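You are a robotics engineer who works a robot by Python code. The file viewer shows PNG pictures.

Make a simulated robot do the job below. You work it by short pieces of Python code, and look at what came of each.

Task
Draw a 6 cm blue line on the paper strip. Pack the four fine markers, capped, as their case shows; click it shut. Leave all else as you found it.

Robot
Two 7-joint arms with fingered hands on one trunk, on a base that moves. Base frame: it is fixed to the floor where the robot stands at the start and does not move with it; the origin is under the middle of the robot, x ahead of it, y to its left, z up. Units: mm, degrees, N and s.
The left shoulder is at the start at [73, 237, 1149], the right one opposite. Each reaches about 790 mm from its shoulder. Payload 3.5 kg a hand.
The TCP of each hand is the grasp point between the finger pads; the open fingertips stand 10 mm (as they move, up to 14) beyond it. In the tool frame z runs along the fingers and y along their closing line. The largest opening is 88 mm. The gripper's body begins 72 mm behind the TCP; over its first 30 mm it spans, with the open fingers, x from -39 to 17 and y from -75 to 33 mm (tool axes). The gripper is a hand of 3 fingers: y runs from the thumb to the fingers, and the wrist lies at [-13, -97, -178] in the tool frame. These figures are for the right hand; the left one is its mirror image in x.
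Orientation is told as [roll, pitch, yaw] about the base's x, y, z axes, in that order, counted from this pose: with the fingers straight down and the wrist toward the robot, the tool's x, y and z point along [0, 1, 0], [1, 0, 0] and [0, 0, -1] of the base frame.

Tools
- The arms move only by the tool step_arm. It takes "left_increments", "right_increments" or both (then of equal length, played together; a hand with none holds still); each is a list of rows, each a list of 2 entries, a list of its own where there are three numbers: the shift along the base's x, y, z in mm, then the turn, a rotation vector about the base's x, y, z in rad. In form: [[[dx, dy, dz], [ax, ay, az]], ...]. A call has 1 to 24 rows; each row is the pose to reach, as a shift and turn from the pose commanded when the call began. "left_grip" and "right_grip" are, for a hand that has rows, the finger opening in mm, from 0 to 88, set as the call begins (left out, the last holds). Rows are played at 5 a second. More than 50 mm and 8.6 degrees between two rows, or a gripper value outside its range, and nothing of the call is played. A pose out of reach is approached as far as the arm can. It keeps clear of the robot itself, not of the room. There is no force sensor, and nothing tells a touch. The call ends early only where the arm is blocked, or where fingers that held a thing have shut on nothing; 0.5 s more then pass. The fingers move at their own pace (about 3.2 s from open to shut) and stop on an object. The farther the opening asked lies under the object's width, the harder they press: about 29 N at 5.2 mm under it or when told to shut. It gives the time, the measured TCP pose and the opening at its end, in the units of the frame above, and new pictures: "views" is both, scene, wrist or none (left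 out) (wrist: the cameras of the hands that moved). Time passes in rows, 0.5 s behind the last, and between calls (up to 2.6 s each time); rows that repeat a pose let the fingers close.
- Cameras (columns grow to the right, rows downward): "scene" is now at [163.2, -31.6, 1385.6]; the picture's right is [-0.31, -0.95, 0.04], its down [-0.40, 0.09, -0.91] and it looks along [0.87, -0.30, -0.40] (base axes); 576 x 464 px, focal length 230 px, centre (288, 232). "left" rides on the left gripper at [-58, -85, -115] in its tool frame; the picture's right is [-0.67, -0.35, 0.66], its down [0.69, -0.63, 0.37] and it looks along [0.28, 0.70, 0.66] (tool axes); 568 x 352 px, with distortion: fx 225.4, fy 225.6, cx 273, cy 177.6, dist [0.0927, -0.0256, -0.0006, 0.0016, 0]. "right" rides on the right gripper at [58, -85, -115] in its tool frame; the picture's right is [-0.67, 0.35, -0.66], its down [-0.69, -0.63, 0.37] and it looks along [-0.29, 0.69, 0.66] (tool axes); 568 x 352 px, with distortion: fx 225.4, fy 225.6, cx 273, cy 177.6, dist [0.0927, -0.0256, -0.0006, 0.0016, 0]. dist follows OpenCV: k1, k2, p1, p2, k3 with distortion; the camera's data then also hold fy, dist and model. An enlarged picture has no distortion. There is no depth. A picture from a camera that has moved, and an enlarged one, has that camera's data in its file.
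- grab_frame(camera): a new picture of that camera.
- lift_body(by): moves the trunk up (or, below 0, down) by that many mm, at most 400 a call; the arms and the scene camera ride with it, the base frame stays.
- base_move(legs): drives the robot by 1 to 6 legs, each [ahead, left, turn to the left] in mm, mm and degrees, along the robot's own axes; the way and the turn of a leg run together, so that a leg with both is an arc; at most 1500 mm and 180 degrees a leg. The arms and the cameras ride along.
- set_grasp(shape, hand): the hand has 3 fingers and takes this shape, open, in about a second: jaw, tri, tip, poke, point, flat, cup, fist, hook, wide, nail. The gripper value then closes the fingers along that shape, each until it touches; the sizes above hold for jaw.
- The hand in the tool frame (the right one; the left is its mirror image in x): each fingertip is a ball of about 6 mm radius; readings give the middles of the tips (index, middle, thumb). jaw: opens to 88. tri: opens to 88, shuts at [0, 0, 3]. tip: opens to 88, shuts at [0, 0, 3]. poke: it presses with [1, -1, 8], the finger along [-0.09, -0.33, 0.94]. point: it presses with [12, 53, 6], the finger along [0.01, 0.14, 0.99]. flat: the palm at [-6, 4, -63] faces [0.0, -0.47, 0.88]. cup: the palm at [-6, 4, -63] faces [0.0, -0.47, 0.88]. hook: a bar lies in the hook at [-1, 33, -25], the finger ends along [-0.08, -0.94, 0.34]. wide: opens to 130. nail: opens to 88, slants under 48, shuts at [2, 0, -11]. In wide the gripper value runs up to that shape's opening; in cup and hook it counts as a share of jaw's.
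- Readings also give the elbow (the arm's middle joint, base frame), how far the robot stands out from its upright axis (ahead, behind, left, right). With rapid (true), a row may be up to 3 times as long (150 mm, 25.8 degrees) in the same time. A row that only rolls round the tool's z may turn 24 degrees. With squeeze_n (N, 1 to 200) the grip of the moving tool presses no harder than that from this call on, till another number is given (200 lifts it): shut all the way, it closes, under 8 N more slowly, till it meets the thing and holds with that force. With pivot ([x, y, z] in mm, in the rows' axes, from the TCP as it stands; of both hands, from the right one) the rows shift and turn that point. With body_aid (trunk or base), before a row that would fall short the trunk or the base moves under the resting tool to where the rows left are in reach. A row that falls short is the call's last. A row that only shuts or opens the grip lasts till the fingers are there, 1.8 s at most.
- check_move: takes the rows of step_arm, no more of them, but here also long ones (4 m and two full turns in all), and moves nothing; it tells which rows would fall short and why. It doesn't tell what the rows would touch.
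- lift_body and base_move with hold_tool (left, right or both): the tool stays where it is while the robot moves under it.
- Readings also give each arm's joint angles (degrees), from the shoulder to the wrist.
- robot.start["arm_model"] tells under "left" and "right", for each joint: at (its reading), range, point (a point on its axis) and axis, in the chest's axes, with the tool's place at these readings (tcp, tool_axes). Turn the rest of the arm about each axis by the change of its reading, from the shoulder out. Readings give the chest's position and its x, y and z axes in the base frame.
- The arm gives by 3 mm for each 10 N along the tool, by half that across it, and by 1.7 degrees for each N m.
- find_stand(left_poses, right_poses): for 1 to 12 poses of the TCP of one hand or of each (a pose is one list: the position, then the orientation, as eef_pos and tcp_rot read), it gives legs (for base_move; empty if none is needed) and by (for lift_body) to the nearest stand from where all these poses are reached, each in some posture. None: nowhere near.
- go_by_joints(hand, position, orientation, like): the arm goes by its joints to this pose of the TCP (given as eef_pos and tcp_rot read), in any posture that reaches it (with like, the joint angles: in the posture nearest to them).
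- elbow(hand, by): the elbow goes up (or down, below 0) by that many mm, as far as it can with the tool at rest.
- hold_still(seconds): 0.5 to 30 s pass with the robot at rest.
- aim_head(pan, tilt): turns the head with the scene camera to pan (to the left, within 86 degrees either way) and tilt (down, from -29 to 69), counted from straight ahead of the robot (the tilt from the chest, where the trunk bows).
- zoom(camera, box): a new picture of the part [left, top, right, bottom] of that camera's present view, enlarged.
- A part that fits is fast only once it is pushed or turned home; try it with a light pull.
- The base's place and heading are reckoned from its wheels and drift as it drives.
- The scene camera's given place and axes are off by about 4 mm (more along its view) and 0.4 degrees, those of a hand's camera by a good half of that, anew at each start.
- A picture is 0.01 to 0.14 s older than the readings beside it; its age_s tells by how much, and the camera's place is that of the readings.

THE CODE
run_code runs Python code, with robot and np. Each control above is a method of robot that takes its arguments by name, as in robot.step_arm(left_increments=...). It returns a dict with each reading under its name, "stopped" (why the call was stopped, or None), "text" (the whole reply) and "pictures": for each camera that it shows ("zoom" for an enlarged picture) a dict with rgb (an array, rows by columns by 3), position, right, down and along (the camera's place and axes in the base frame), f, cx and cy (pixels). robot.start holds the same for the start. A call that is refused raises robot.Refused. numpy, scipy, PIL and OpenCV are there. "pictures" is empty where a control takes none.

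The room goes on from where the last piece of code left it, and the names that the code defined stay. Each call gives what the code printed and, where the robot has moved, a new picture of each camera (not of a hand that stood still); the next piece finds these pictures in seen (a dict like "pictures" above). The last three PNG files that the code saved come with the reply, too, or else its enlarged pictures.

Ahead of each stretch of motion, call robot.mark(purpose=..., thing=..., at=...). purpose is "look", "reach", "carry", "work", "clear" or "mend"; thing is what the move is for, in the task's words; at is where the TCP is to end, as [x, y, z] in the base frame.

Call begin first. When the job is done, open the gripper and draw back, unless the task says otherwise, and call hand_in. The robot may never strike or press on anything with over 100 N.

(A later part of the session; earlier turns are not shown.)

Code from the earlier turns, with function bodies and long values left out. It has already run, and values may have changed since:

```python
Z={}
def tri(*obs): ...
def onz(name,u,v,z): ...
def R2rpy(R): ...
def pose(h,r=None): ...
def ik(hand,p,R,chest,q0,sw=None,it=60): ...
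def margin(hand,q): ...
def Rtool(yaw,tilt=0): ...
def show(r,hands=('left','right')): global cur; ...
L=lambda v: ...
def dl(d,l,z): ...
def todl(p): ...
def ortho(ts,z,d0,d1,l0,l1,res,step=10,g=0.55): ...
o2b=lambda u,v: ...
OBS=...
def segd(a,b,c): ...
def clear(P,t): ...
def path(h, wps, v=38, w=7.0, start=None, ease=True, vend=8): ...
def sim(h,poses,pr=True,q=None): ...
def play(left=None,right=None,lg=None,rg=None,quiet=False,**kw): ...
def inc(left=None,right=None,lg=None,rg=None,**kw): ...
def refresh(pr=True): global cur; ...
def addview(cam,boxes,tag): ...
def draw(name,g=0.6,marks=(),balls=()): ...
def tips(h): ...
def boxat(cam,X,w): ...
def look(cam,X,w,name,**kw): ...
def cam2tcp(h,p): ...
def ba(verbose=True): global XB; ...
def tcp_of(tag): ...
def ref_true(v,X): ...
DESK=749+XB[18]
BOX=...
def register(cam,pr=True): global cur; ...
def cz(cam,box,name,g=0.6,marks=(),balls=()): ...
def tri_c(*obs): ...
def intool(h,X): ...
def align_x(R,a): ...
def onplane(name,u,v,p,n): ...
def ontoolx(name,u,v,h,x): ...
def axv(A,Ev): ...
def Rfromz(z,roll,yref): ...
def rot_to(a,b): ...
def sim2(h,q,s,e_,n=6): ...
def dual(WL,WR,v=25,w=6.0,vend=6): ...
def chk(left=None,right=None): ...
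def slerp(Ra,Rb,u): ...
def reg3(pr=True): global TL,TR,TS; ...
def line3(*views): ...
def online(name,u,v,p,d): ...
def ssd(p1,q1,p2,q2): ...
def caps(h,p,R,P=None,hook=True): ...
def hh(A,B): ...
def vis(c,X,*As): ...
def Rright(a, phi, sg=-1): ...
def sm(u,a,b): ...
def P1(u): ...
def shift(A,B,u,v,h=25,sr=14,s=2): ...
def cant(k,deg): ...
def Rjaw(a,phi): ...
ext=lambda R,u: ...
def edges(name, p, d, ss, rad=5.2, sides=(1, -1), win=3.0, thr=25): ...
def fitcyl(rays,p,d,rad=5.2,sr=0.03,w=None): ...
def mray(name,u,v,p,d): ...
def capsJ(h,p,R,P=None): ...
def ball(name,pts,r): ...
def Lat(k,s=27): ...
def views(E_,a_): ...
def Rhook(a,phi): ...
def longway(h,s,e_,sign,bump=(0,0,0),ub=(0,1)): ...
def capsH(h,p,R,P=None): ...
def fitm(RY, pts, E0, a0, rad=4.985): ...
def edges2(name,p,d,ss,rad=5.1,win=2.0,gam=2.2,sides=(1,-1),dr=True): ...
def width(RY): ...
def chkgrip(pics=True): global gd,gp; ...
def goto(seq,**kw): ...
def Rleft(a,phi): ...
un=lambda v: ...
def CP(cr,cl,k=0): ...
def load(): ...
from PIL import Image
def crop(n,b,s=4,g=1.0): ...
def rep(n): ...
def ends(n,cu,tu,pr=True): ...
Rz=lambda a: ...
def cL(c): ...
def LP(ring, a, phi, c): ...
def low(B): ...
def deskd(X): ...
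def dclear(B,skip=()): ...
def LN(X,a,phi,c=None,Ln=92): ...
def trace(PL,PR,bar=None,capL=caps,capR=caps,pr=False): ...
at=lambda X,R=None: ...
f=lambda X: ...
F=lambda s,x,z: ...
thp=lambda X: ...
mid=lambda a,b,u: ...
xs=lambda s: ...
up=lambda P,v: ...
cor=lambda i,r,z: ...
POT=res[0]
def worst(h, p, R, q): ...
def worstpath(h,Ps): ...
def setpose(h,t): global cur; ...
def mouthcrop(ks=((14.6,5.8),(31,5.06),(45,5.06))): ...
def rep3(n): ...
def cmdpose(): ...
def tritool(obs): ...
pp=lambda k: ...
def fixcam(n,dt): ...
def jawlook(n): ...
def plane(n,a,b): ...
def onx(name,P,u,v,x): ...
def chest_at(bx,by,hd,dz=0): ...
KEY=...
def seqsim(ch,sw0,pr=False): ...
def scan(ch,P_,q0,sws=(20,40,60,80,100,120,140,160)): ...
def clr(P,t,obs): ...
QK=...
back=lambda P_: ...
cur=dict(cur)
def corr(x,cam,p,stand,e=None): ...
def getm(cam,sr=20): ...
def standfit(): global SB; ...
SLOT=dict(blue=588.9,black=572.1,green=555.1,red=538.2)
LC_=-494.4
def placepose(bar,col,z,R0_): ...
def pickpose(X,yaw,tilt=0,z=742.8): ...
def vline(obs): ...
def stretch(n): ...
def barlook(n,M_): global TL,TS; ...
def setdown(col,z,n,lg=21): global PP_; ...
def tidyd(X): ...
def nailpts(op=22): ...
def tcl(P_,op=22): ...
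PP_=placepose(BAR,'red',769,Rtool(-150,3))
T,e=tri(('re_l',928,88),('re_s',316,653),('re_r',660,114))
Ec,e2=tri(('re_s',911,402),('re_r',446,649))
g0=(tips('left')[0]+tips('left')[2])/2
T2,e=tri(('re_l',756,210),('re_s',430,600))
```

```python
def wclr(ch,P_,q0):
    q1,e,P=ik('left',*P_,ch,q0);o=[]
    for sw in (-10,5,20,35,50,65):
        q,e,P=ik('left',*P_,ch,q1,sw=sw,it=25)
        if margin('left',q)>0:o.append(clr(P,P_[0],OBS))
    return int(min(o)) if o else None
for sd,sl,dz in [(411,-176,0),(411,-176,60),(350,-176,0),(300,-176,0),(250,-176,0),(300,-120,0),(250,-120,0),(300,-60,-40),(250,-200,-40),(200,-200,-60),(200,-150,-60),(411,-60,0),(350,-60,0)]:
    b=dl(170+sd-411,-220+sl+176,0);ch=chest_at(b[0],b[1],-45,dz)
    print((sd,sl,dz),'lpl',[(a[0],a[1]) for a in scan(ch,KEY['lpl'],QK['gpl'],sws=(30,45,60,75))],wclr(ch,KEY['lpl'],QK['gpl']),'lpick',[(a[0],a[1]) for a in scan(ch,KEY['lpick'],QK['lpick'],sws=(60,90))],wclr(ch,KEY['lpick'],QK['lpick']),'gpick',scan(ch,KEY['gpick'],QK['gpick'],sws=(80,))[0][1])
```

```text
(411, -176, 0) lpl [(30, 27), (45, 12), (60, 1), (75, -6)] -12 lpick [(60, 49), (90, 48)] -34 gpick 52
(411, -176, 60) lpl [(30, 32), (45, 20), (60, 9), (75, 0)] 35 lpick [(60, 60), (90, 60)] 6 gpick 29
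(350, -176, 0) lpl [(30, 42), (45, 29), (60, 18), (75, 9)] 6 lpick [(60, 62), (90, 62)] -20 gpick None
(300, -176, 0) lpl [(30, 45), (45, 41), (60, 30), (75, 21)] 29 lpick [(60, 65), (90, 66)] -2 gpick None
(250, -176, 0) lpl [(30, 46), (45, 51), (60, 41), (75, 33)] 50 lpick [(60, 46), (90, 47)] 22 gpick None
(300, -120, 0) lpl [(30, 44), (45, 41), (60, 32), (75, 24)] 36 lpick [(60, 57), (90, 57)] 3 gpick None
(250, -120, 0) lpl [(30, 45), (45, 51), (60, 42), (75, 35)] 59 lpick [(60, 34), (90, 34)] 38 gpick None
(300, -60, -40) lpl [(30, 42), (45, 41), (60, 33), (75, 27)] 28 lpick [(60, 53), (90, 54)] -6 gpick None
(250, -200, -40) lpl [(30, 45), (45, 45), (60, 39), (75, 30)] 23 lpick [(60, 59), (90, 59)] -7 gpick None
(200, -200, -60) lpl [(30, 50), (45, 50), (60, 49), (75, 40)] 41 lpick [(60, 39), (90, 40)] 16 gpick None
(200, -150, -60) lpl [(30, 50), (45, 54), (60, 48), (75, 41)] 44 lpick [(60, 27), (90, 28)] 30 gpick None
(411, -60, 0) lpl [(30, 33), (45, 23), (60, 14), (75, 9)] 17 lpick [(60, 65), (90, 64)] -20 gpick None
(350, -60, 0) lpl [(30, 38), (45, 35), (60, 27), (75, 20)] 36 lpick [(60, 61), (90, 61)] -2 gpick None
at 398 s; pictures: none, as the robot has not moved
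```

```python
for dz in (90,120,150):
    ch=chest_at(245.5,-137.2,-44.9,dz)
    print(dz,'lpl',[(a[0],a[1],a[3]) for a in scan(ch,KEY['lpl'],QK['gpl'],sws=(30,45,60,75))],wclr(ch,KEY['lpl'],QK['gpl']),'lpick',[(a[0],a[1]) for a in scan(ch,KEY['lpick'],QK['lpick'],sws=(60,90))],wclr(ch,KEY['lpick'],QK['lpick']))
GC0,GT0=onz('ka_s',385,686,755.4),onz('kc_s',205,333,754.7);print(todl(GC0),todl(GT0),todl(onz('ka_l',870,497,755.4)),todl(onz('he_s',68,47,754.7)))
ga=un(dl(854.7,-524.6,0)-dl(713.4,-507.6,0));GC0=dl(713.4,-507.6,755)
Rg_=Rtool(-74.5);PKg=(np.r_[(GC0+ga*71)[:2],743.2]-Rg_@[-2.3,-1.5,0],Rg_);print(todl(PKg[0]))
setpose('left',PP_[0]);P0=pose('left')
PLx=path('left',[up(P0,(0,0,22)),(dl(590,-503,792),Rtool(-132,2)),(dl(740,-512,785),Rtool(-85,0)),up(PKg,dl(0,0,24))],v=36,w=8,vend=8)
trace(PLx,[],capL=capsJ,capR=capsH);worstpath('left',PLx[::2]);chk(PLx+[PKg])
```

```text
90 lpl [(30, 33, -108), (45, 22, -111), (60, 11, -111), (75, 2, -108)] 58 lpick [(60, 61), (90, 67)] 27
120 lpl [(30, 34, -101), (45, 24, -104), (60, 14, -104), (75, 5, -102)] 79 lpick [(60, 59), (90, 66)] 49
150 lpl [(30, 35, -93), (45, 25, -96), (60, 16, -96), (75, 8, -94)] 101 lpick [(60, 56), (90, 56)] 74
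[ 714.3  -507.62  755.4 ] [ 853.79 -523.63  754.7 ] [ 713.32 -507.41  755.4 ] [ 854.49 -524.08  754.7 ]
[ 785.96 -517.88  743.2 ]
13 rows; min [mL mR flowers hh bar deskL deskR elbR sw] [45.0, 33.0, 101.0, 159.0, 0.0, 1.0, 174.0, -408.0, 80.0] end [ 30.  59. -39.  59. 115. -45. -41.] [   7.   24.  -46.  111.  101.  -43. -127.]
left [(80, 52, -75, (3, 20)), (83, 57, -71, (2, 11)), (86, 61, -64, (4, 14)), (87, 62, -57, (12, 3)), (89, 63, -50, (20, 5)), (88, 61, -45, (37, 4)), (87, 59, -44, (52, 3))]
['every row is in reach']
at 401 s; pictures: scene
```

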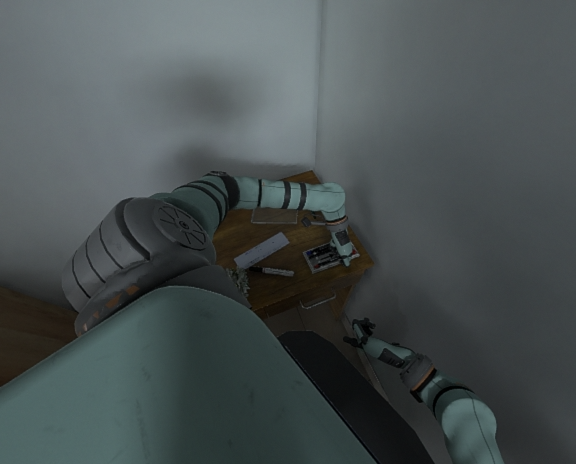

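```python
TS=register('scene')
draw('lid_s1',0.5);draw('lid_l1',0.5);look('scene',(880,-35,760),70,'lid_s2',g=0.5);
```

```text
scene reg n 1133 e [ 0.53 -1.3   0.24  0.03 -0.01 -0.01] res 0.04
at 405 s; pictures: lid_s1.png, lid_l1.png, lid_s2.png
```

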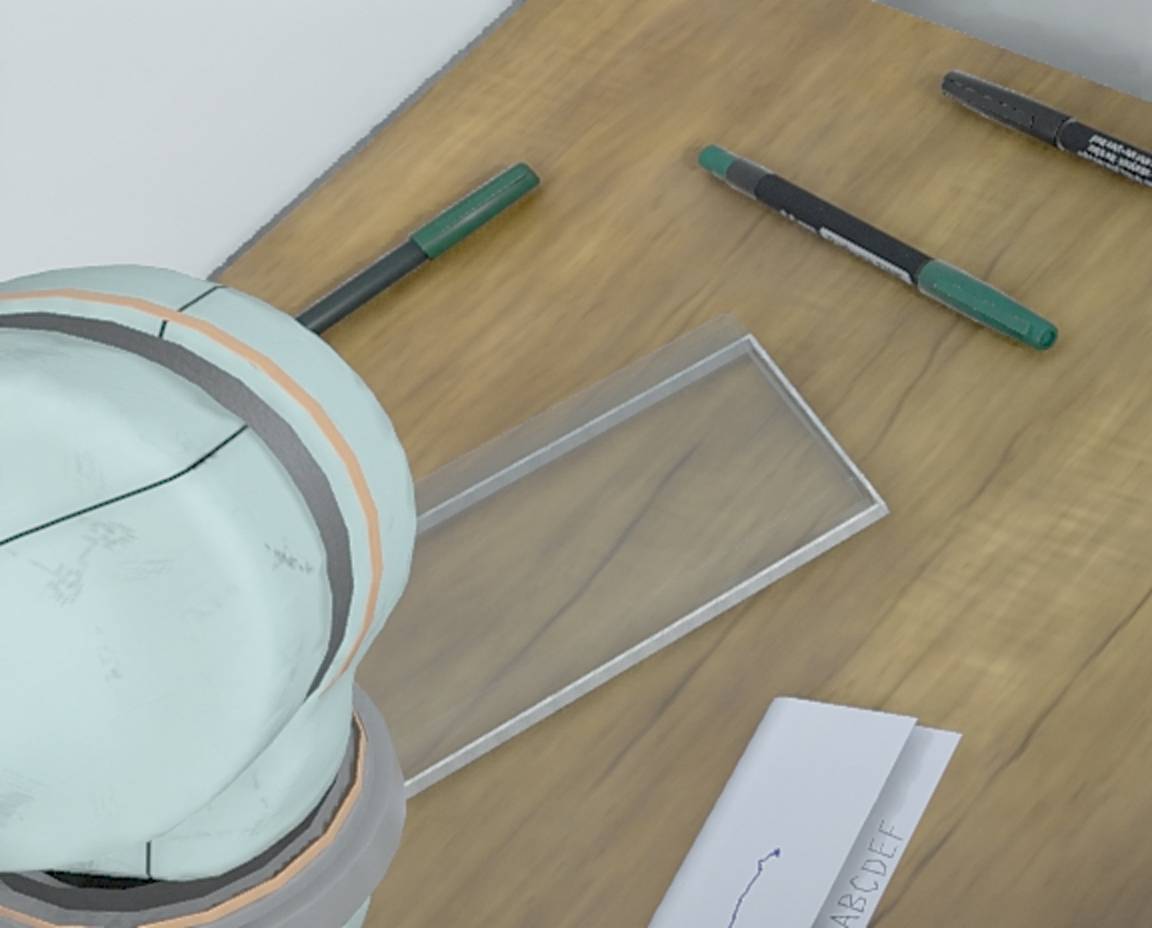

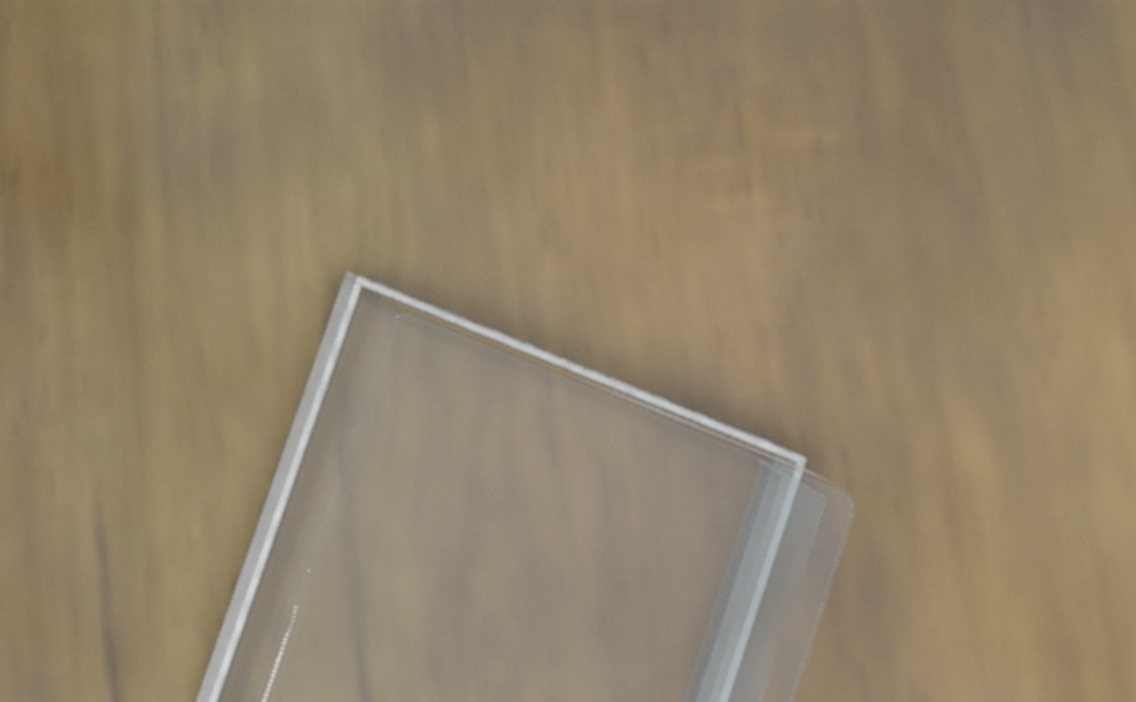

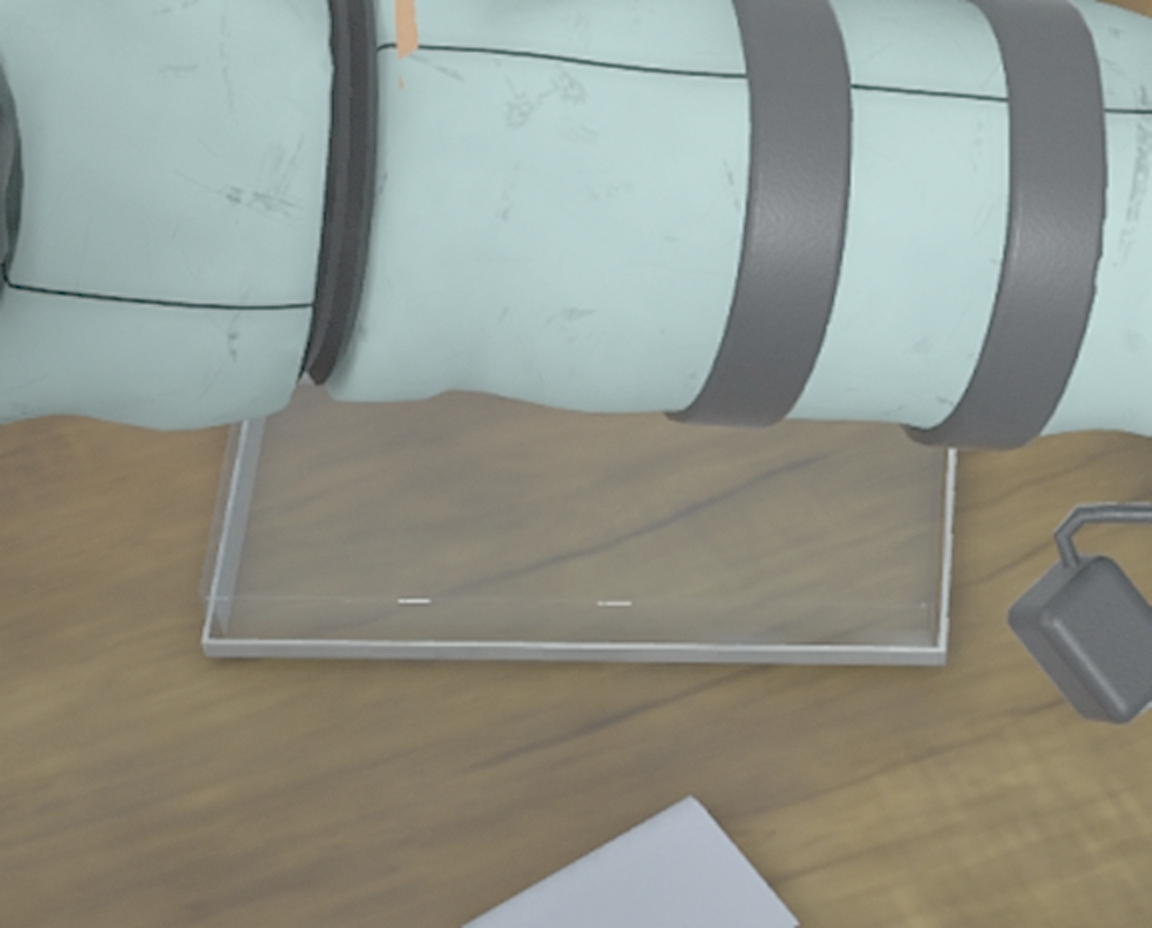

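```python
print('NL band top',tri(('lid_l1',357,277),('lid_s2',203,641)))
print('NL bottom',onz('lid_l1',347,272,DESK),onz('lid_s2',205,658,DESK),'NR bottom',onz('lid_s2',945,665,DESK),onz('lid_s1',889,513,DESK))
print('FL band top',tri(('lid_l1',806,459),('ra_s',957,337),('td_s',772,128)))
print('FL top',tri(('lid_l1',853,500),('ra_s',957,309),('td_s',761,106)))
zb=754.3
print('FR band',onz('lid_s1',751,334,zb),onz('ka_s',176,535,zb),'NR band',onz('lid_s1',881,501,zb),onz('lid_s2',946,647,zb),'FL',onz('lid_l1',806,459,zb),'NL',onz('lid_l1',357,277,zb))
```

```text
NL band top (array([838.31,  45.38, 754.39]), array([0.68, 0.68]))
NL bottom [839.14  44.75 749.66] [836.47  45.97 749.66] NR bottom [ 835.24 -117.46  749.66] [ 835.16 -117.54  749.66]
FL band top (array([920.14,  44.5 , 754.58]), array([1.23, 0.81, 0.65]))
FL top (array([918.65,  42.03, 767.46]), array([1.31, 0.93, 0.58]))
FR band [ 917.47 -118.68  754.3 ] [ 917.4  -118.85  754.3 ] NR band [ 836.53 -117.43  754.3 ] [ 836.64 -117.78  754.3 ] FL [921.9   44.18 754.3 ] NL [838.99  44.98 754.3 ]
at 405 s; pictures: none, as the robot has not moved
```

```python
robot.mark(purpose='reach',thing='green marker',at=L(PKg[0]))
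play(left=PLx);TL=register('left')
cz('left',[200,130,500,316],'ga_l',g=0.45);look('scene',dl(565,LC_,770),80,'cs3_s',g=0.45)
Image.fromarray(ortho([Z['ga_l']],754.9,810,700,-450,-550,0.14)).save('o1.png')
```

```text
t 408.0 stopped: None
  left [925.9, -162.0, 769.6] [0.0, 0.2, -74.2] w 20.9 q [29.3, 60.5, -39.4, 60.3, 114.7, -44.4, -39.2] elb [702.7, 86.9, 1075.3] l -199 sw 88 tips [[-2.8, 15.8, -10.4], [7.2, -2.9, -40.2], [-2.4, -17.5, -12.4]]
  chest [242.8, -130.4, 1206.6] [0.705, -0.7045, -0.0815] base [245.5, -137.2, -44.9] [550.0, 250.0, 575.0, 413.0]
["left joints allow a turn about the tool's z of: [30.0, -10.0]"]
left reg n 341 e [-0.07 -0.64  0.36 -0.01  0.06  0.03] res 0.07
  tcp [ 924.55 -162.17  768.91] dl [ 784.11 -516.02  768.91] [ -0.01   0.23 -74.18]
at 410 s; pictures: scene, left, ga_l.png, cs3_s.png, o1.png
```

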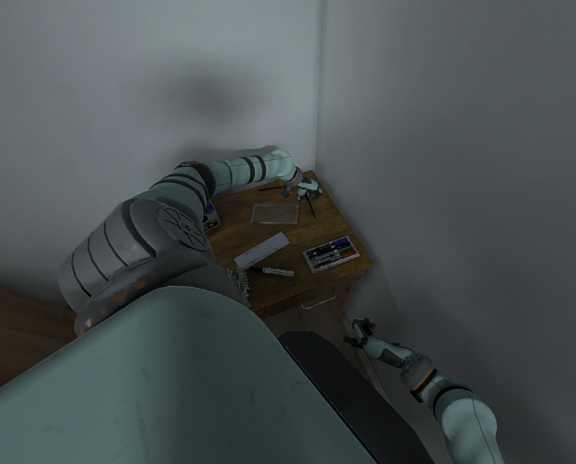

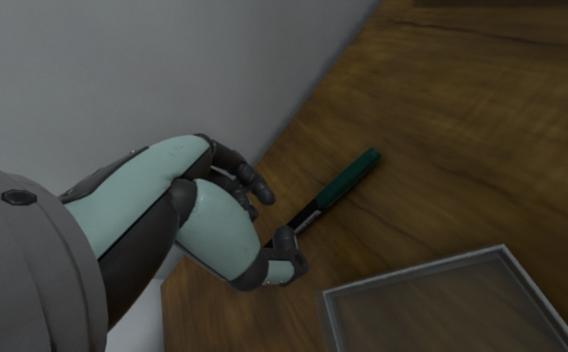

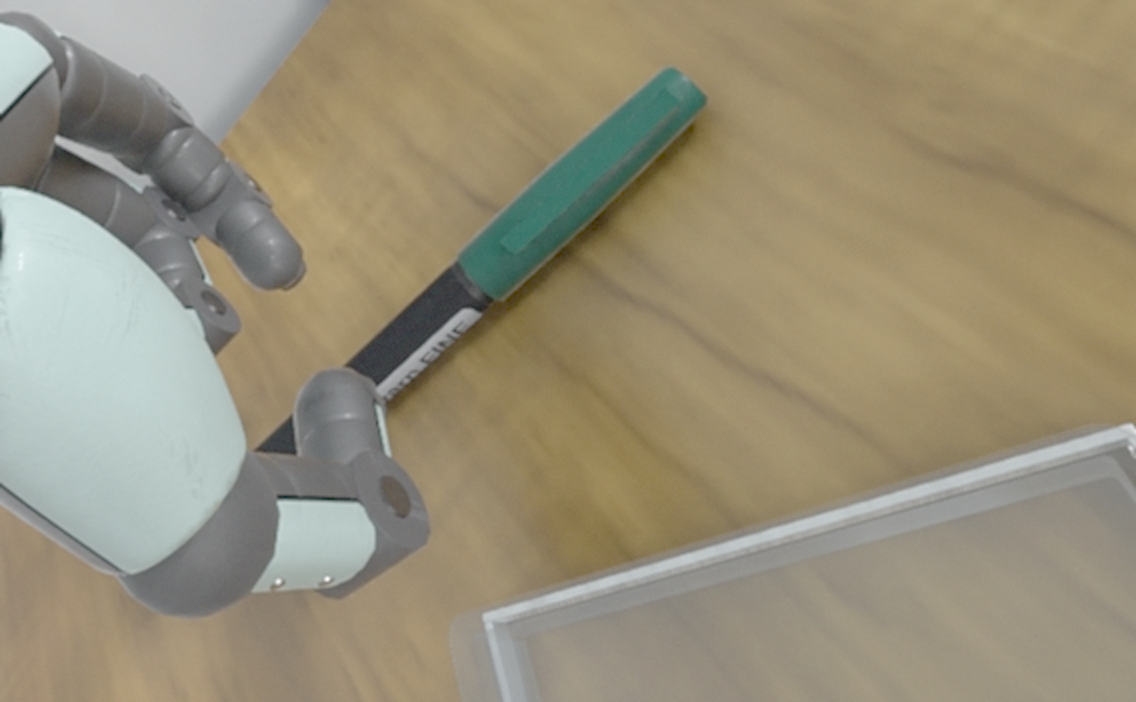

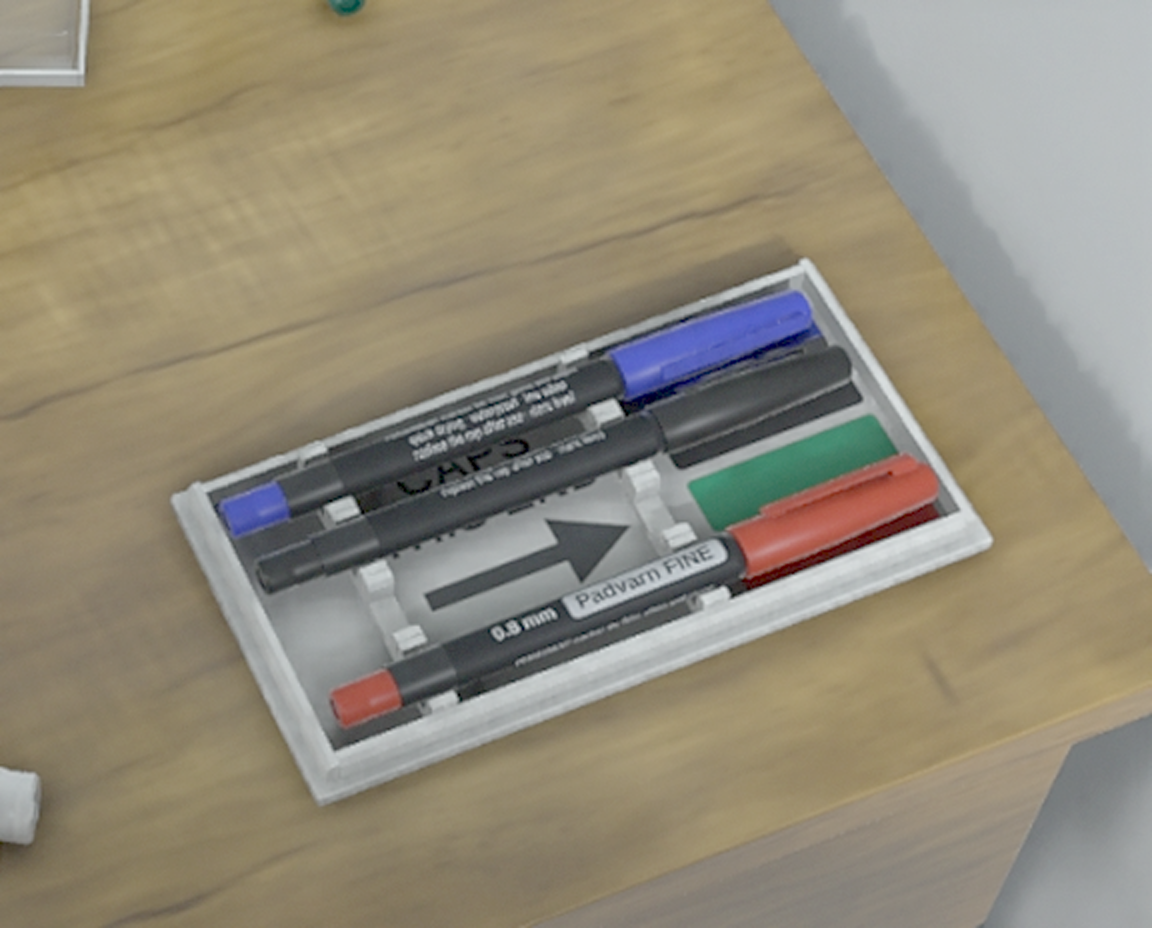

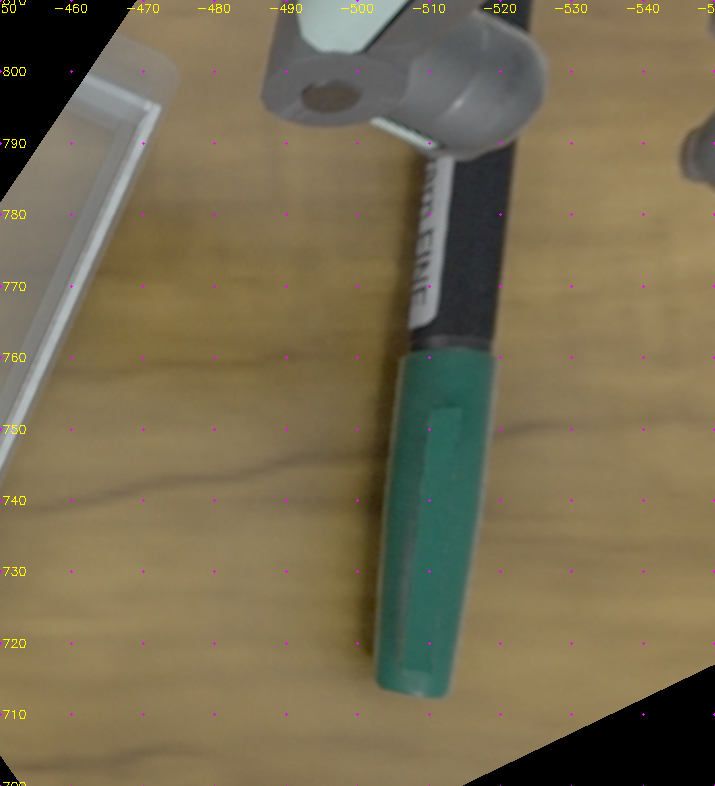

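```python
PKg=(dl(785.5,-518.4,743.2),Rg_)
play(left=[up(PKg,(0,0,z_)) for z_ in (22,14,7,2,0)]);TL=register('left');print([todl(t) for t in tips('left')])
cz('left',[200,130,500,316],'gb_l',g=0.45)
if pose('left')[0][2]<745.6:
    r=robot.step_arm(left_increments=[[[0,0,0],[0,0,0]]],left_grip=0,squeeze_n=5);show(r,['left'])
    cz('left',[200,130,500,316],'gc_l0',g=0.45)
    robot.mark(purpose='carry',thing='green marker',at=L(dl(SLOT['green'],LC_,760)))
    setpose('left',PKg[0]);cur['left_tcp_rot']=L(R2rpy(PKg[1]))
    PLx=[up(PKg,dl(d_,0,z_)) for d_,z_ in ((0,5),(0,13),(-3,21),(-10,29),(-20,36))]
    play(left=PLx);TL=register('left')
    cz('left',[170,110,450,284],'gc_l',g=0.45);look('right',PLx[-1][0]+[0,0,30],110,'gc_r',g=0.5);look('scene',PLx[-1][0]+[0,0,30],80,'gc_s',g=0.45);
```

```text
t 413.4 stopped: None
  left [929.0, -166.0, 744.5] [-0.1, 0.2, -74.7] w 21.3 q [30.5, 55.1, -37.7, 52.0, 116.2, -45.9, -46.1] elb [693.7, 67.3, 1051.1] l -214 sw 84 tips [[-2.1, 15.8, -11.1], [7.2, -2.9, -40.2], [-2.4, -17.5, -12.4]]
  chest [240.1, -129.6, 1206.6] [0.7051, -0.7045, -0.0806] base [245.5, -137.2, -44.9] [554.0, 250.0, 578.0, 413.0]
["left joints allow a turn about the tool's z of: [20.0, -10.0]"]
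left reg n 185 e [ 0.3  -1.29  0.6  -0.04  0.06  0.03] res 0.07
  tcp [ 926.61 -165.46  743.97] dl [ 784.69 -519.85  743.97] [ -0.01   0.15 -74.68]
[array([ 780.38, -535.23,  755.03]), array([ 792.21, -518.1 ,  784.18]), array([ 784.77, -502.22,  756.42])]
t 416.6 stopped: None
  left [926.4, -165.7, 744.3] [-0.1, 0.2, -74.7] w 7.5 q [30.4, 55.1, -37.7, 52.1, 116.2, -45.7, -46.0] elb [696.2, 68.7, 1053.5] l -213 sw 84 tips [[-2.6, 8.5, -10.8], [6.7, -2.8, -43.7], [-2.5, -10.6, -12.0]]
  chest [240.2, -130.0, 1206.5] [0.7051, -0.7044, -0.081] base [245.5, -137.2, -44.9] [548.0, 250.0, 577.0, 414.0]
["left joints allow a turn about the tool's z of: [20.0, -10.0]"]
t 418.2 stopped: None
  left [908.9, -173.1, 778.9] [0.1, 0.4, -74.7] w 6.5 q [28.3, 63.0, -40.8, 67.7, 110.0, -42.0, -32.4] elb [701.3, 99.6, 1078.0] l -187 sw 90 tips [[-2.6, 8.5, -10.8], [6.7, -1.8, -48.4], [-2.5, -10.6, -12.0]]
  chest [241.8, -129.1, 1207.7] [0.705, -0.7045, -0.0813] base [245.5, -137.2, -44.9] [539.0, 250.0, 568.0, 413.0]
["left joints allow a turn about the tool's z of: [40.0, -10.0]"]
left reg n 339 e [ 0.85  0.15 -0.05 -0.06  0.15  0.06] res 0.05
  tcp [ 907.69 -171.97  778.24] dl [ 764.74 -518.31  778.24] [  0.07   0.33 -74.78]
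at 421 s; pictures: scene, left, gc_l.png, gc_r.png, gc_s.png
```

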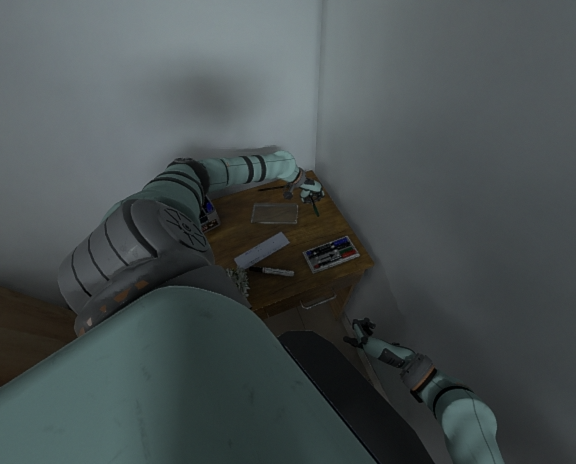

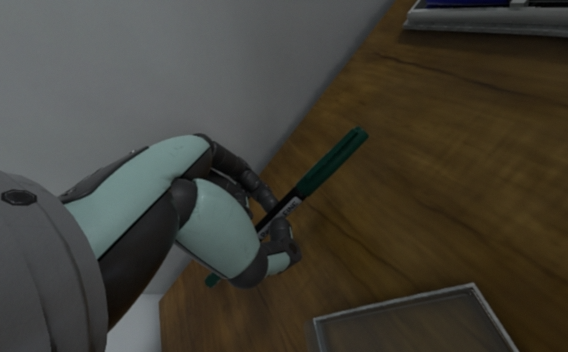

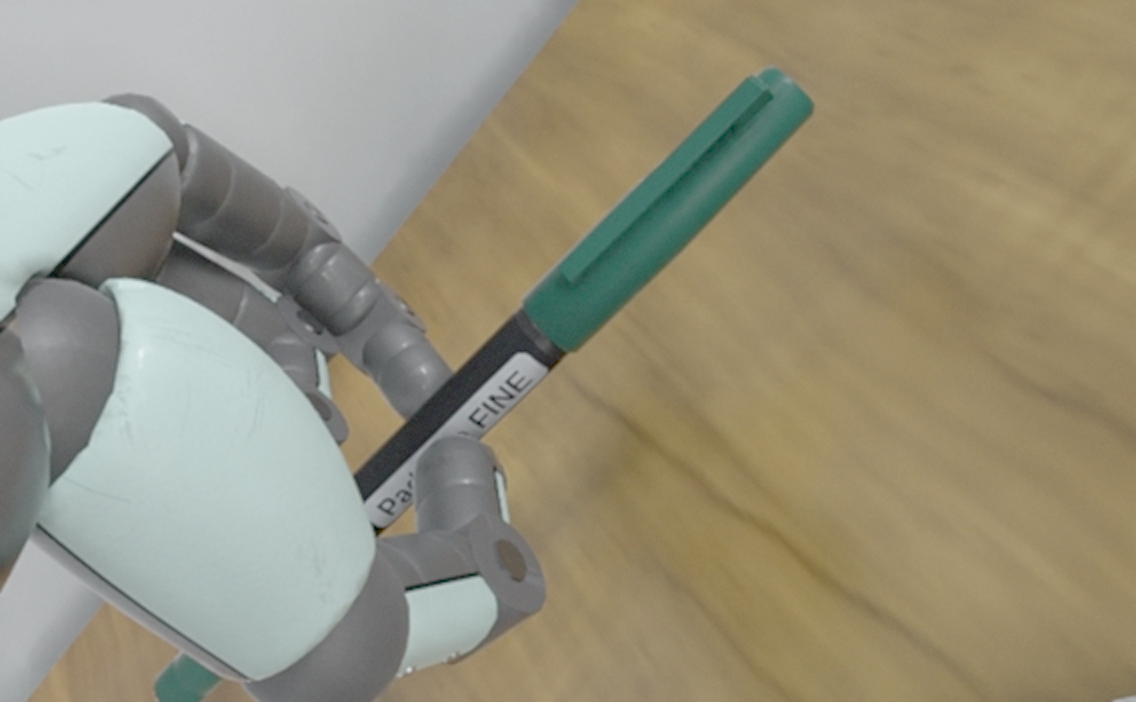

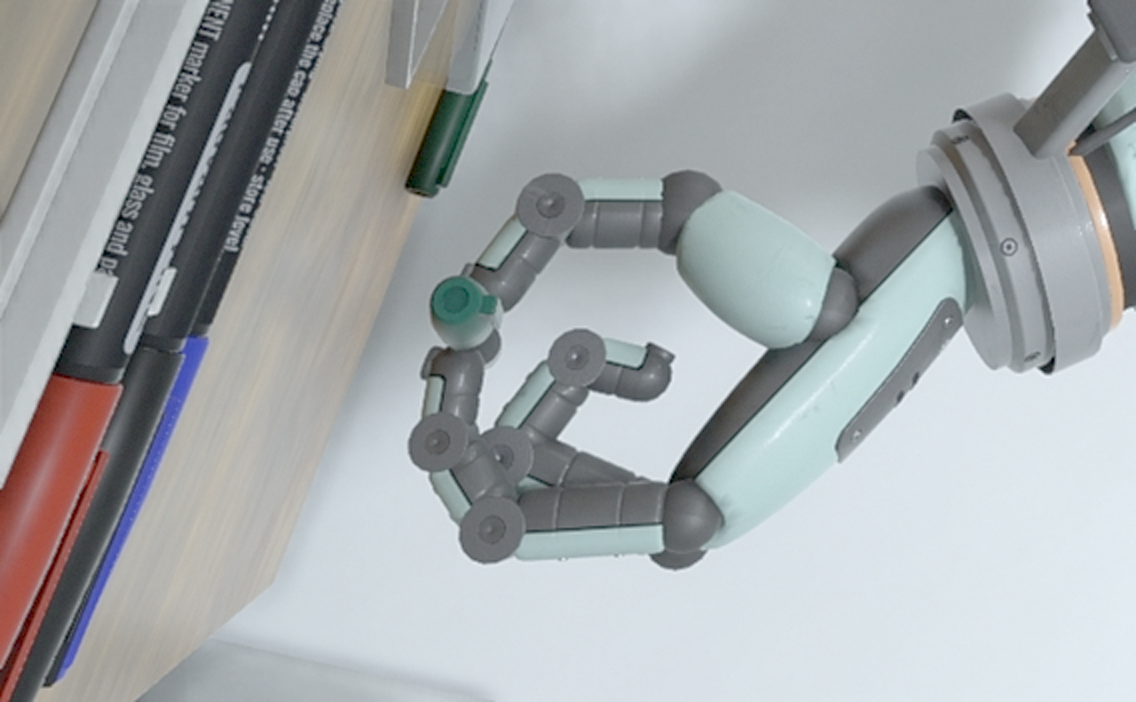

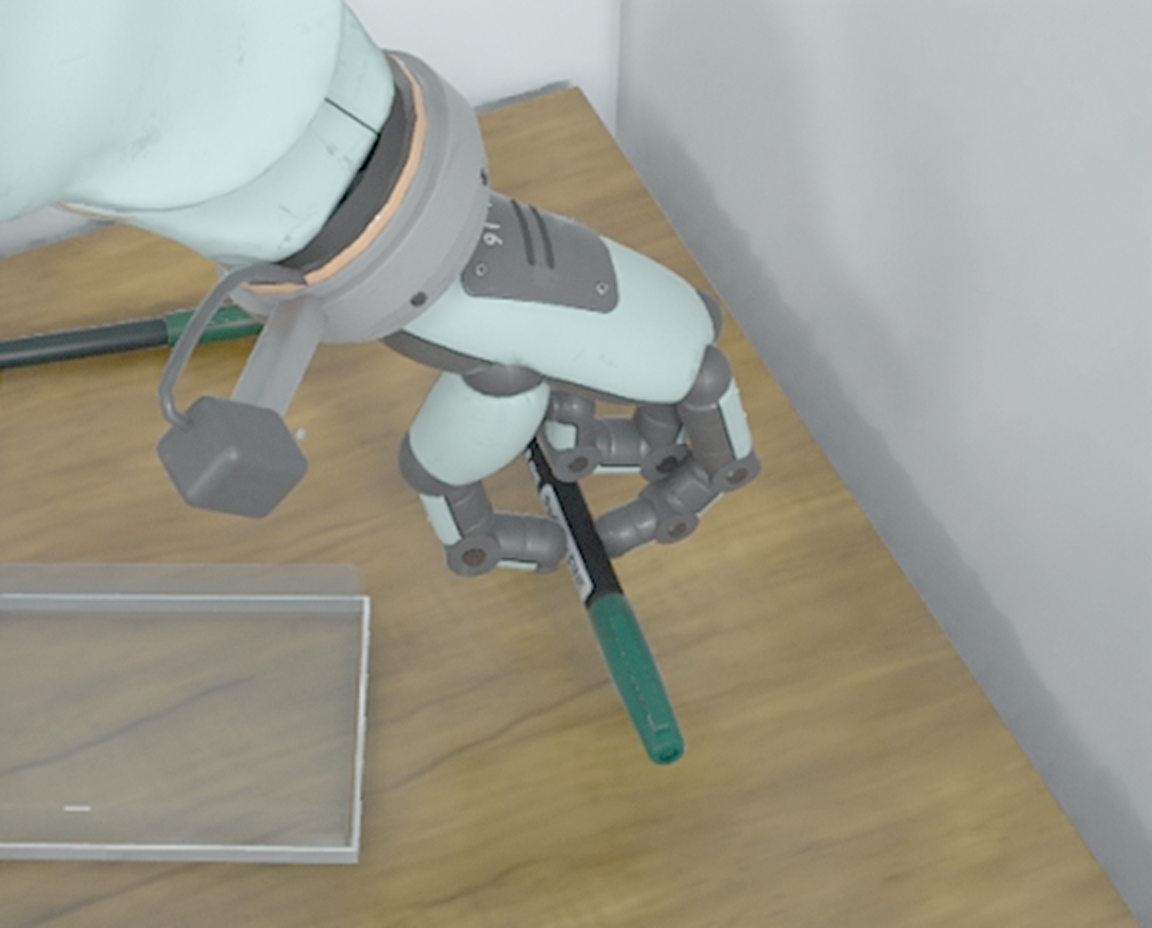

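```python
Ec,e=tri(('gc_l',795,85),('gc_s',667,751),('gc_r',455,298));print(e,intool('left',Ec))
Et_=intool('left',Ec);gp_=np.array([-2.5,-1.6,-11.3]);BAR=(Et_+un(gp_-Et_)*142.2,Et_);print(BAR)
PP_=placepose(BAR,'green',773.5,Rtool(23.4,0));print(todl(PP_[0]),R2rpy(PP_[1]))
robot.mark(purpose='carry',thing='green marker',at=L(PP_[0]))
r=robot.lift_body(by=130,hold_tool='right');show(r)
PLx=path('left',[(dl(700,-505,862),Rtool(-40,3)),(dl(590,-495,800),Rtool(10,3)),up(PP_,dl(4,0,20)),up(PP_,(0,0,9))],v=26,w=7.5,vend=6)
trace(PLx,[],capL=capsJ,capR=capsH,pr=True);worstpath('left',PLx[::2]);chk(PLx)
```

```text
[0.69 1.01 0.77] [-73.09  -0.25 -11.63]
(array([ 69.09,  -2.96, -10.97]), array([-73.09,  -0.25, -11.63]))
[ 556.73 -492.37  762.21] [ 0.27  0.   22.67]
t 423.2 stopped: None
  left [910.5, -173.1, 909.1] [0.3, 0.1, -74.7] w 6.5 q [24.3, 50.4, -23.5, 58.5, 99.1, -55.2, -33.0] elb [670.6, 83.4, 1172.3] l -190 sw 68 tips [[-2.6, 8.5, -10.8], [6.7, -1.8, -48.4], [-2.5, -10.6, -12.0]]
  right [498.6, -285.2, 861.8] [-68.0, -14.7, 90.3] w 7.0 q [3.0, 10.7, -40.8, 73.8, 123.8, -57.0, -160.7] elb [80.5, -363.2, 1040.8] l -365 sw 19 tips [[7.1, 0.2, -38.4], [-11.0, -1.0, -34.2], [40.5, 41.3, -34.8]]
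  chest [224.4, -113.1, 1339.7] [0.7074, -0.7068, -0.0067] base [245.5, -137.2, -44.9] [540.0, 250.0, 554.0, 351.0]
[57.0, 11.0, 203.0, 355.0, 0.0, 139.0, 173.0, -366.0, 68.0] ('f2', 'cam')
[62.0, 11.0, 200.0, 337.0, 0.0, 133.0, 173.0, -366.0, 71.0] ('f2', 'cam')
[68.0, 11.0, 197.0, 311.0, 0.0, 122.0, 173.0, -366.0, 73.0] ('f2', 'cam')
[70.0, 11.0, 194.0, 285.0, 0.0, 112.0, 173.0, -366.0, 72.0] ('f2', 'cam')
[66.0, 11.0, 190.0, 262.0, 0.0, 102.0, 173.0, -366.0, 69.0] ('f2', 'cam')
[64.0, 11.0, 169.0, 239.0, 0.0, 92.0, 173.0, -366.0, 64.0] ('f2', 'cam')
[62.0, 11.0, 148.0, 218.0, 0.0, 83.0, 173.0, -366.0, 57.0] ('f2', 'cam')
[57.0, 11.0, 129.0, 200.0, 0.0, 74.0, 173.0, -366.0, 50.0] ('f2', 'cam')
[52.0, 11.0, 114.0, 184.0, 0.0, 64.0, 173.0, -366.0, 43.0] ('f2', 'cam')
[47.0, 11.0, 99.0, 172.0, 0.0, 55.0, 173.0, -366.0, 36.0] ('f2', 'cam')
[42.0, 11.0, 91.0, 158.0, 0.0, 46.0, 173.0, -366.0, 29.0] ('f2', 'fore')
[37.0, 11.0, 88.0, 134.0, 0.0, 37.0, 173.0, -366.0, 22.0] ('f2', 'fore')
[32.0, 11.0, 91.0, 108.0, 0.0, 27.0, 173.0, -366.0, 16.0] ('f2', 'fore')
[28.0, 11.0, 98.0, 87.0, 0.0, 19.0, 173.0, -366.0, 10.0] ('f2', 'fore')
[26.0, 11.0, 101.0, 75.0, 0.0, 10.0, 173.0, -366.0, 8.0] ('f2', 'fore')
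[26.0, 11.0, 101.0, 71.0, 0.0, 5.0, 173.0, -366.0, 9.0] ('f2', 'fore')
16 rows; min [mL mR flowers hh bar deskL deskR elbR sw] [26.0, 11.0, 88.0, 71.0, 0.0, 5.0, 173.0, -366.0, 8.0] end [ 10.   3. -16.  67.  -6. -90. 121.] [   4.   10.  -41.   73.  124.  -58. -161.]
left [(68, 50, -53, (158, -100)), (73, 51, -44, (140, 1)), (69, 47, -48, (115, 9)), (57, 39, -59, (98, 9)), (43, 29, -71, (90, 19)), (29, 18, -80, (87, 17)), (15, 8, -88, (91, 15)), (8, 3, -90, (96, 20))]
['every row is in reach']
at 424 s; pictures: scene, left
```

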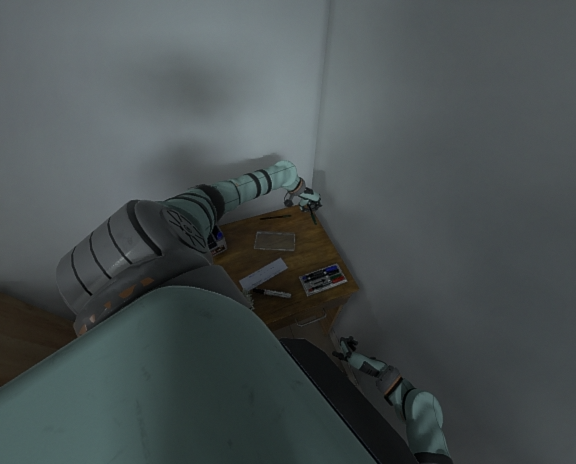

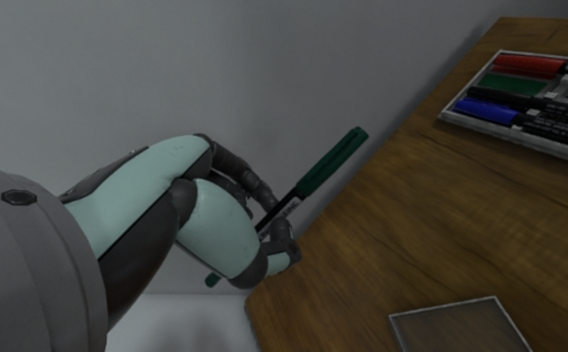

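```python
BOX['scene']=[[215,205,311,282],[280,200,376,277],[240,255,336,332],[285,245,381,322]]
play(left=PLx);barlook('gd',dl(555,LC_,775))
```

```text
t 429.7 stopped: None
  left [706.0, -229.8, 769.5] [0.1, 0.2, 22.6] w 5.0 q [9.8, 6.3, -20.2, 69.4, -1.0, -92.1, 123.9] elb [491.0, -8.0, 1051.1] l -202 sw 14 tips [[-3.4, 6.8, -10.6], [6.7, -1.8, -48.4], [-2.3, -10.9, -11.3]]
  chest [225.0, -113.3, 1338.0] [0.7074, -0.7068, -0.0063] base [245.5, -137.2, -44.9] [429.0, 250.0, 327.0, 352.0]
["left joints allow a turn about the tool's z of: [180.0, -60.0]"]
left reg n 480 e [-0.27 -0.33 -0.19  0.08  0.05 -0.04] res 0.07
  tcp [ 704.7  -229.74  770.29] dl [ 555.5  -490.72  770.29] [ 0.08  0.27 22.64]
[array([ 553.5 , -421.61,  781.36]), array([ 554.33, -563.81,  781.83])]
at 434 s; pictures: scene, left, gd_l.png, gd_s.png, gd_r.png
```

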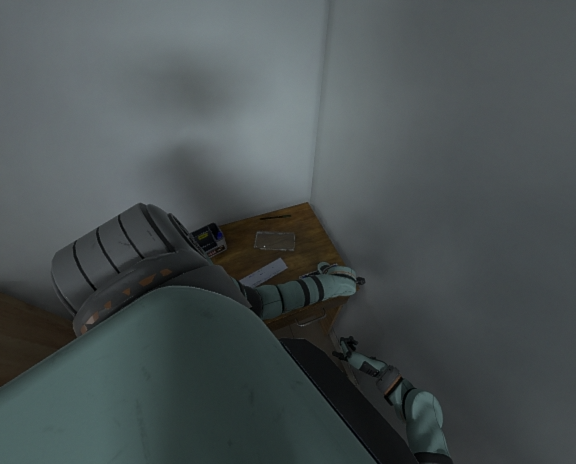

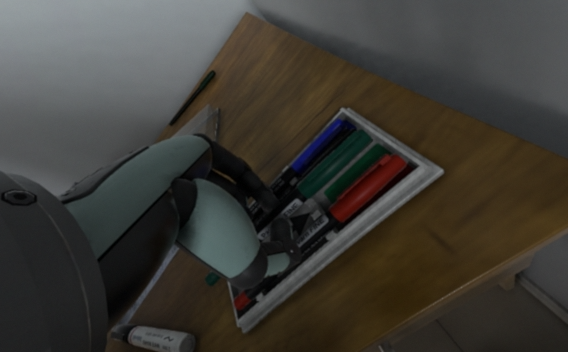

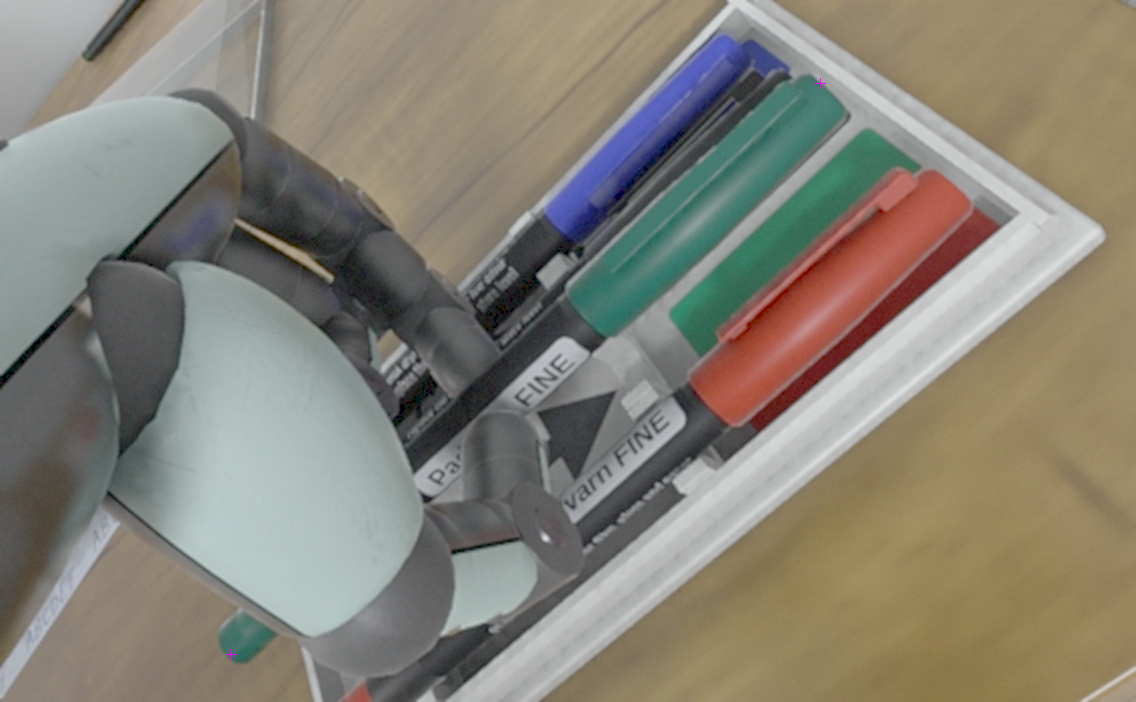

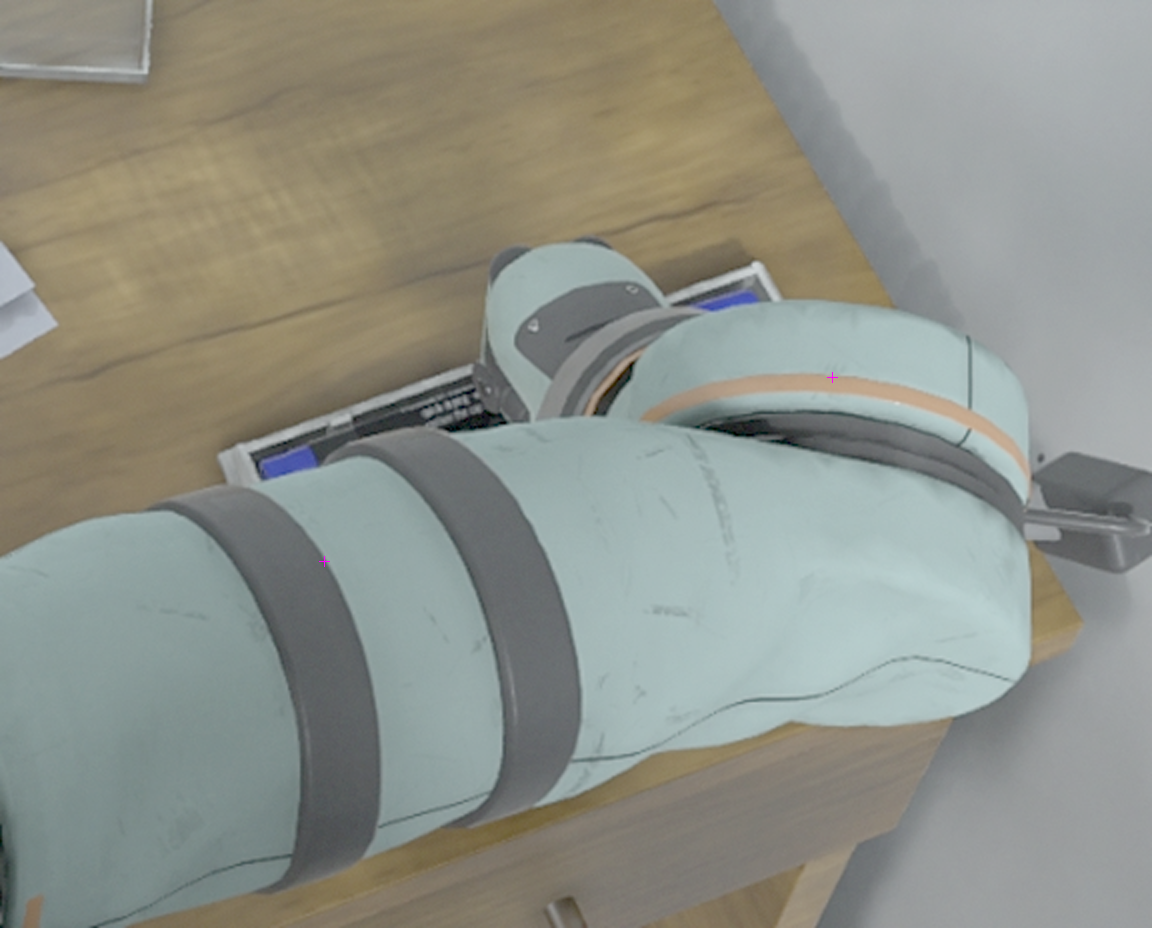

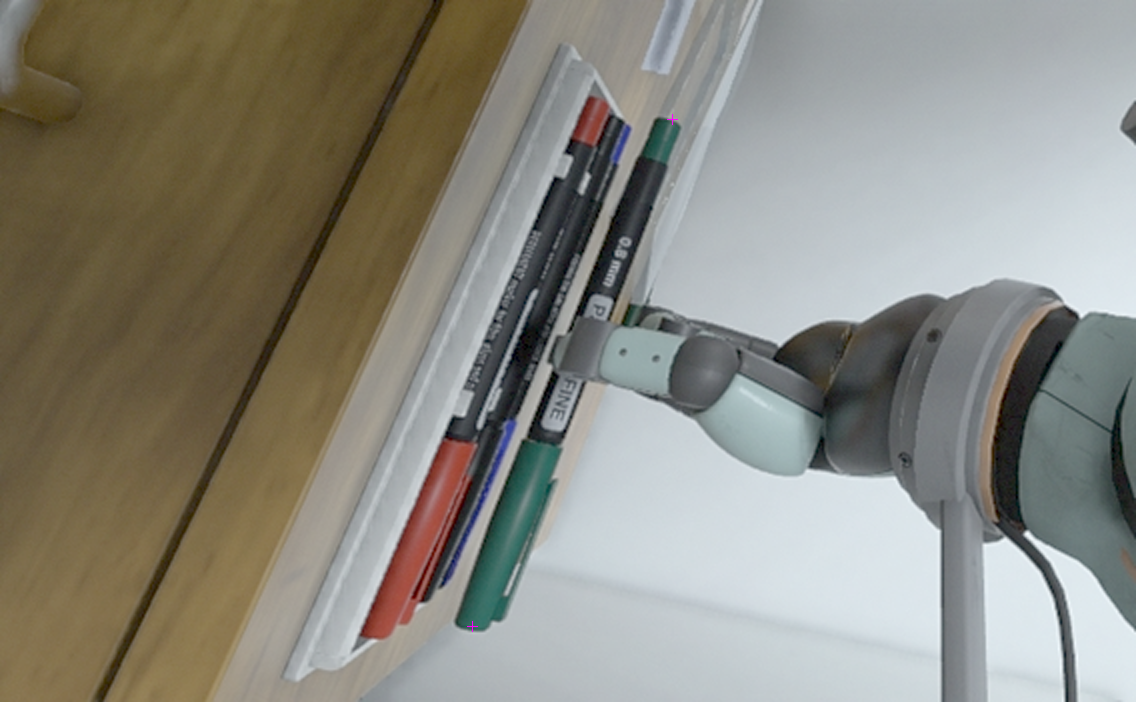

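```python
T,e=tri(('gd_l',235,648),('gd_r',669,121));Ec,e2=tri(('gd_l',830,94),('gd_r',472,626));print(todl(T),todl(Ec),e,e2,np.linalg.norm(T-Ec))
X,e=tri(('gd_l',954,188),('gd_r',377,634));print('red cap end',todl(X),e,todl(onz('gd_l',954,188,761.3)),todl(onz('cs3_s',932,481,761.3)))
g0=(tips('left')[0]+tips('left')[2])/2;print(todl(g0))
```

```text
[ 554.51 -422.17  780.68] [ 551.65 -563.21  782.02] [0.15 0.15] [0.18 0.18] 141.06839185137852
red cap end [ 538.42 -566.1   763.7 ] [0.14 0.14] [ 539.71 -566.6   761.3 ] [ 538.76 -565.79  761.3 ]
[ 553.46 -493.55  781.25]
at 434 s; pictures: none, as the robot has not moved
```

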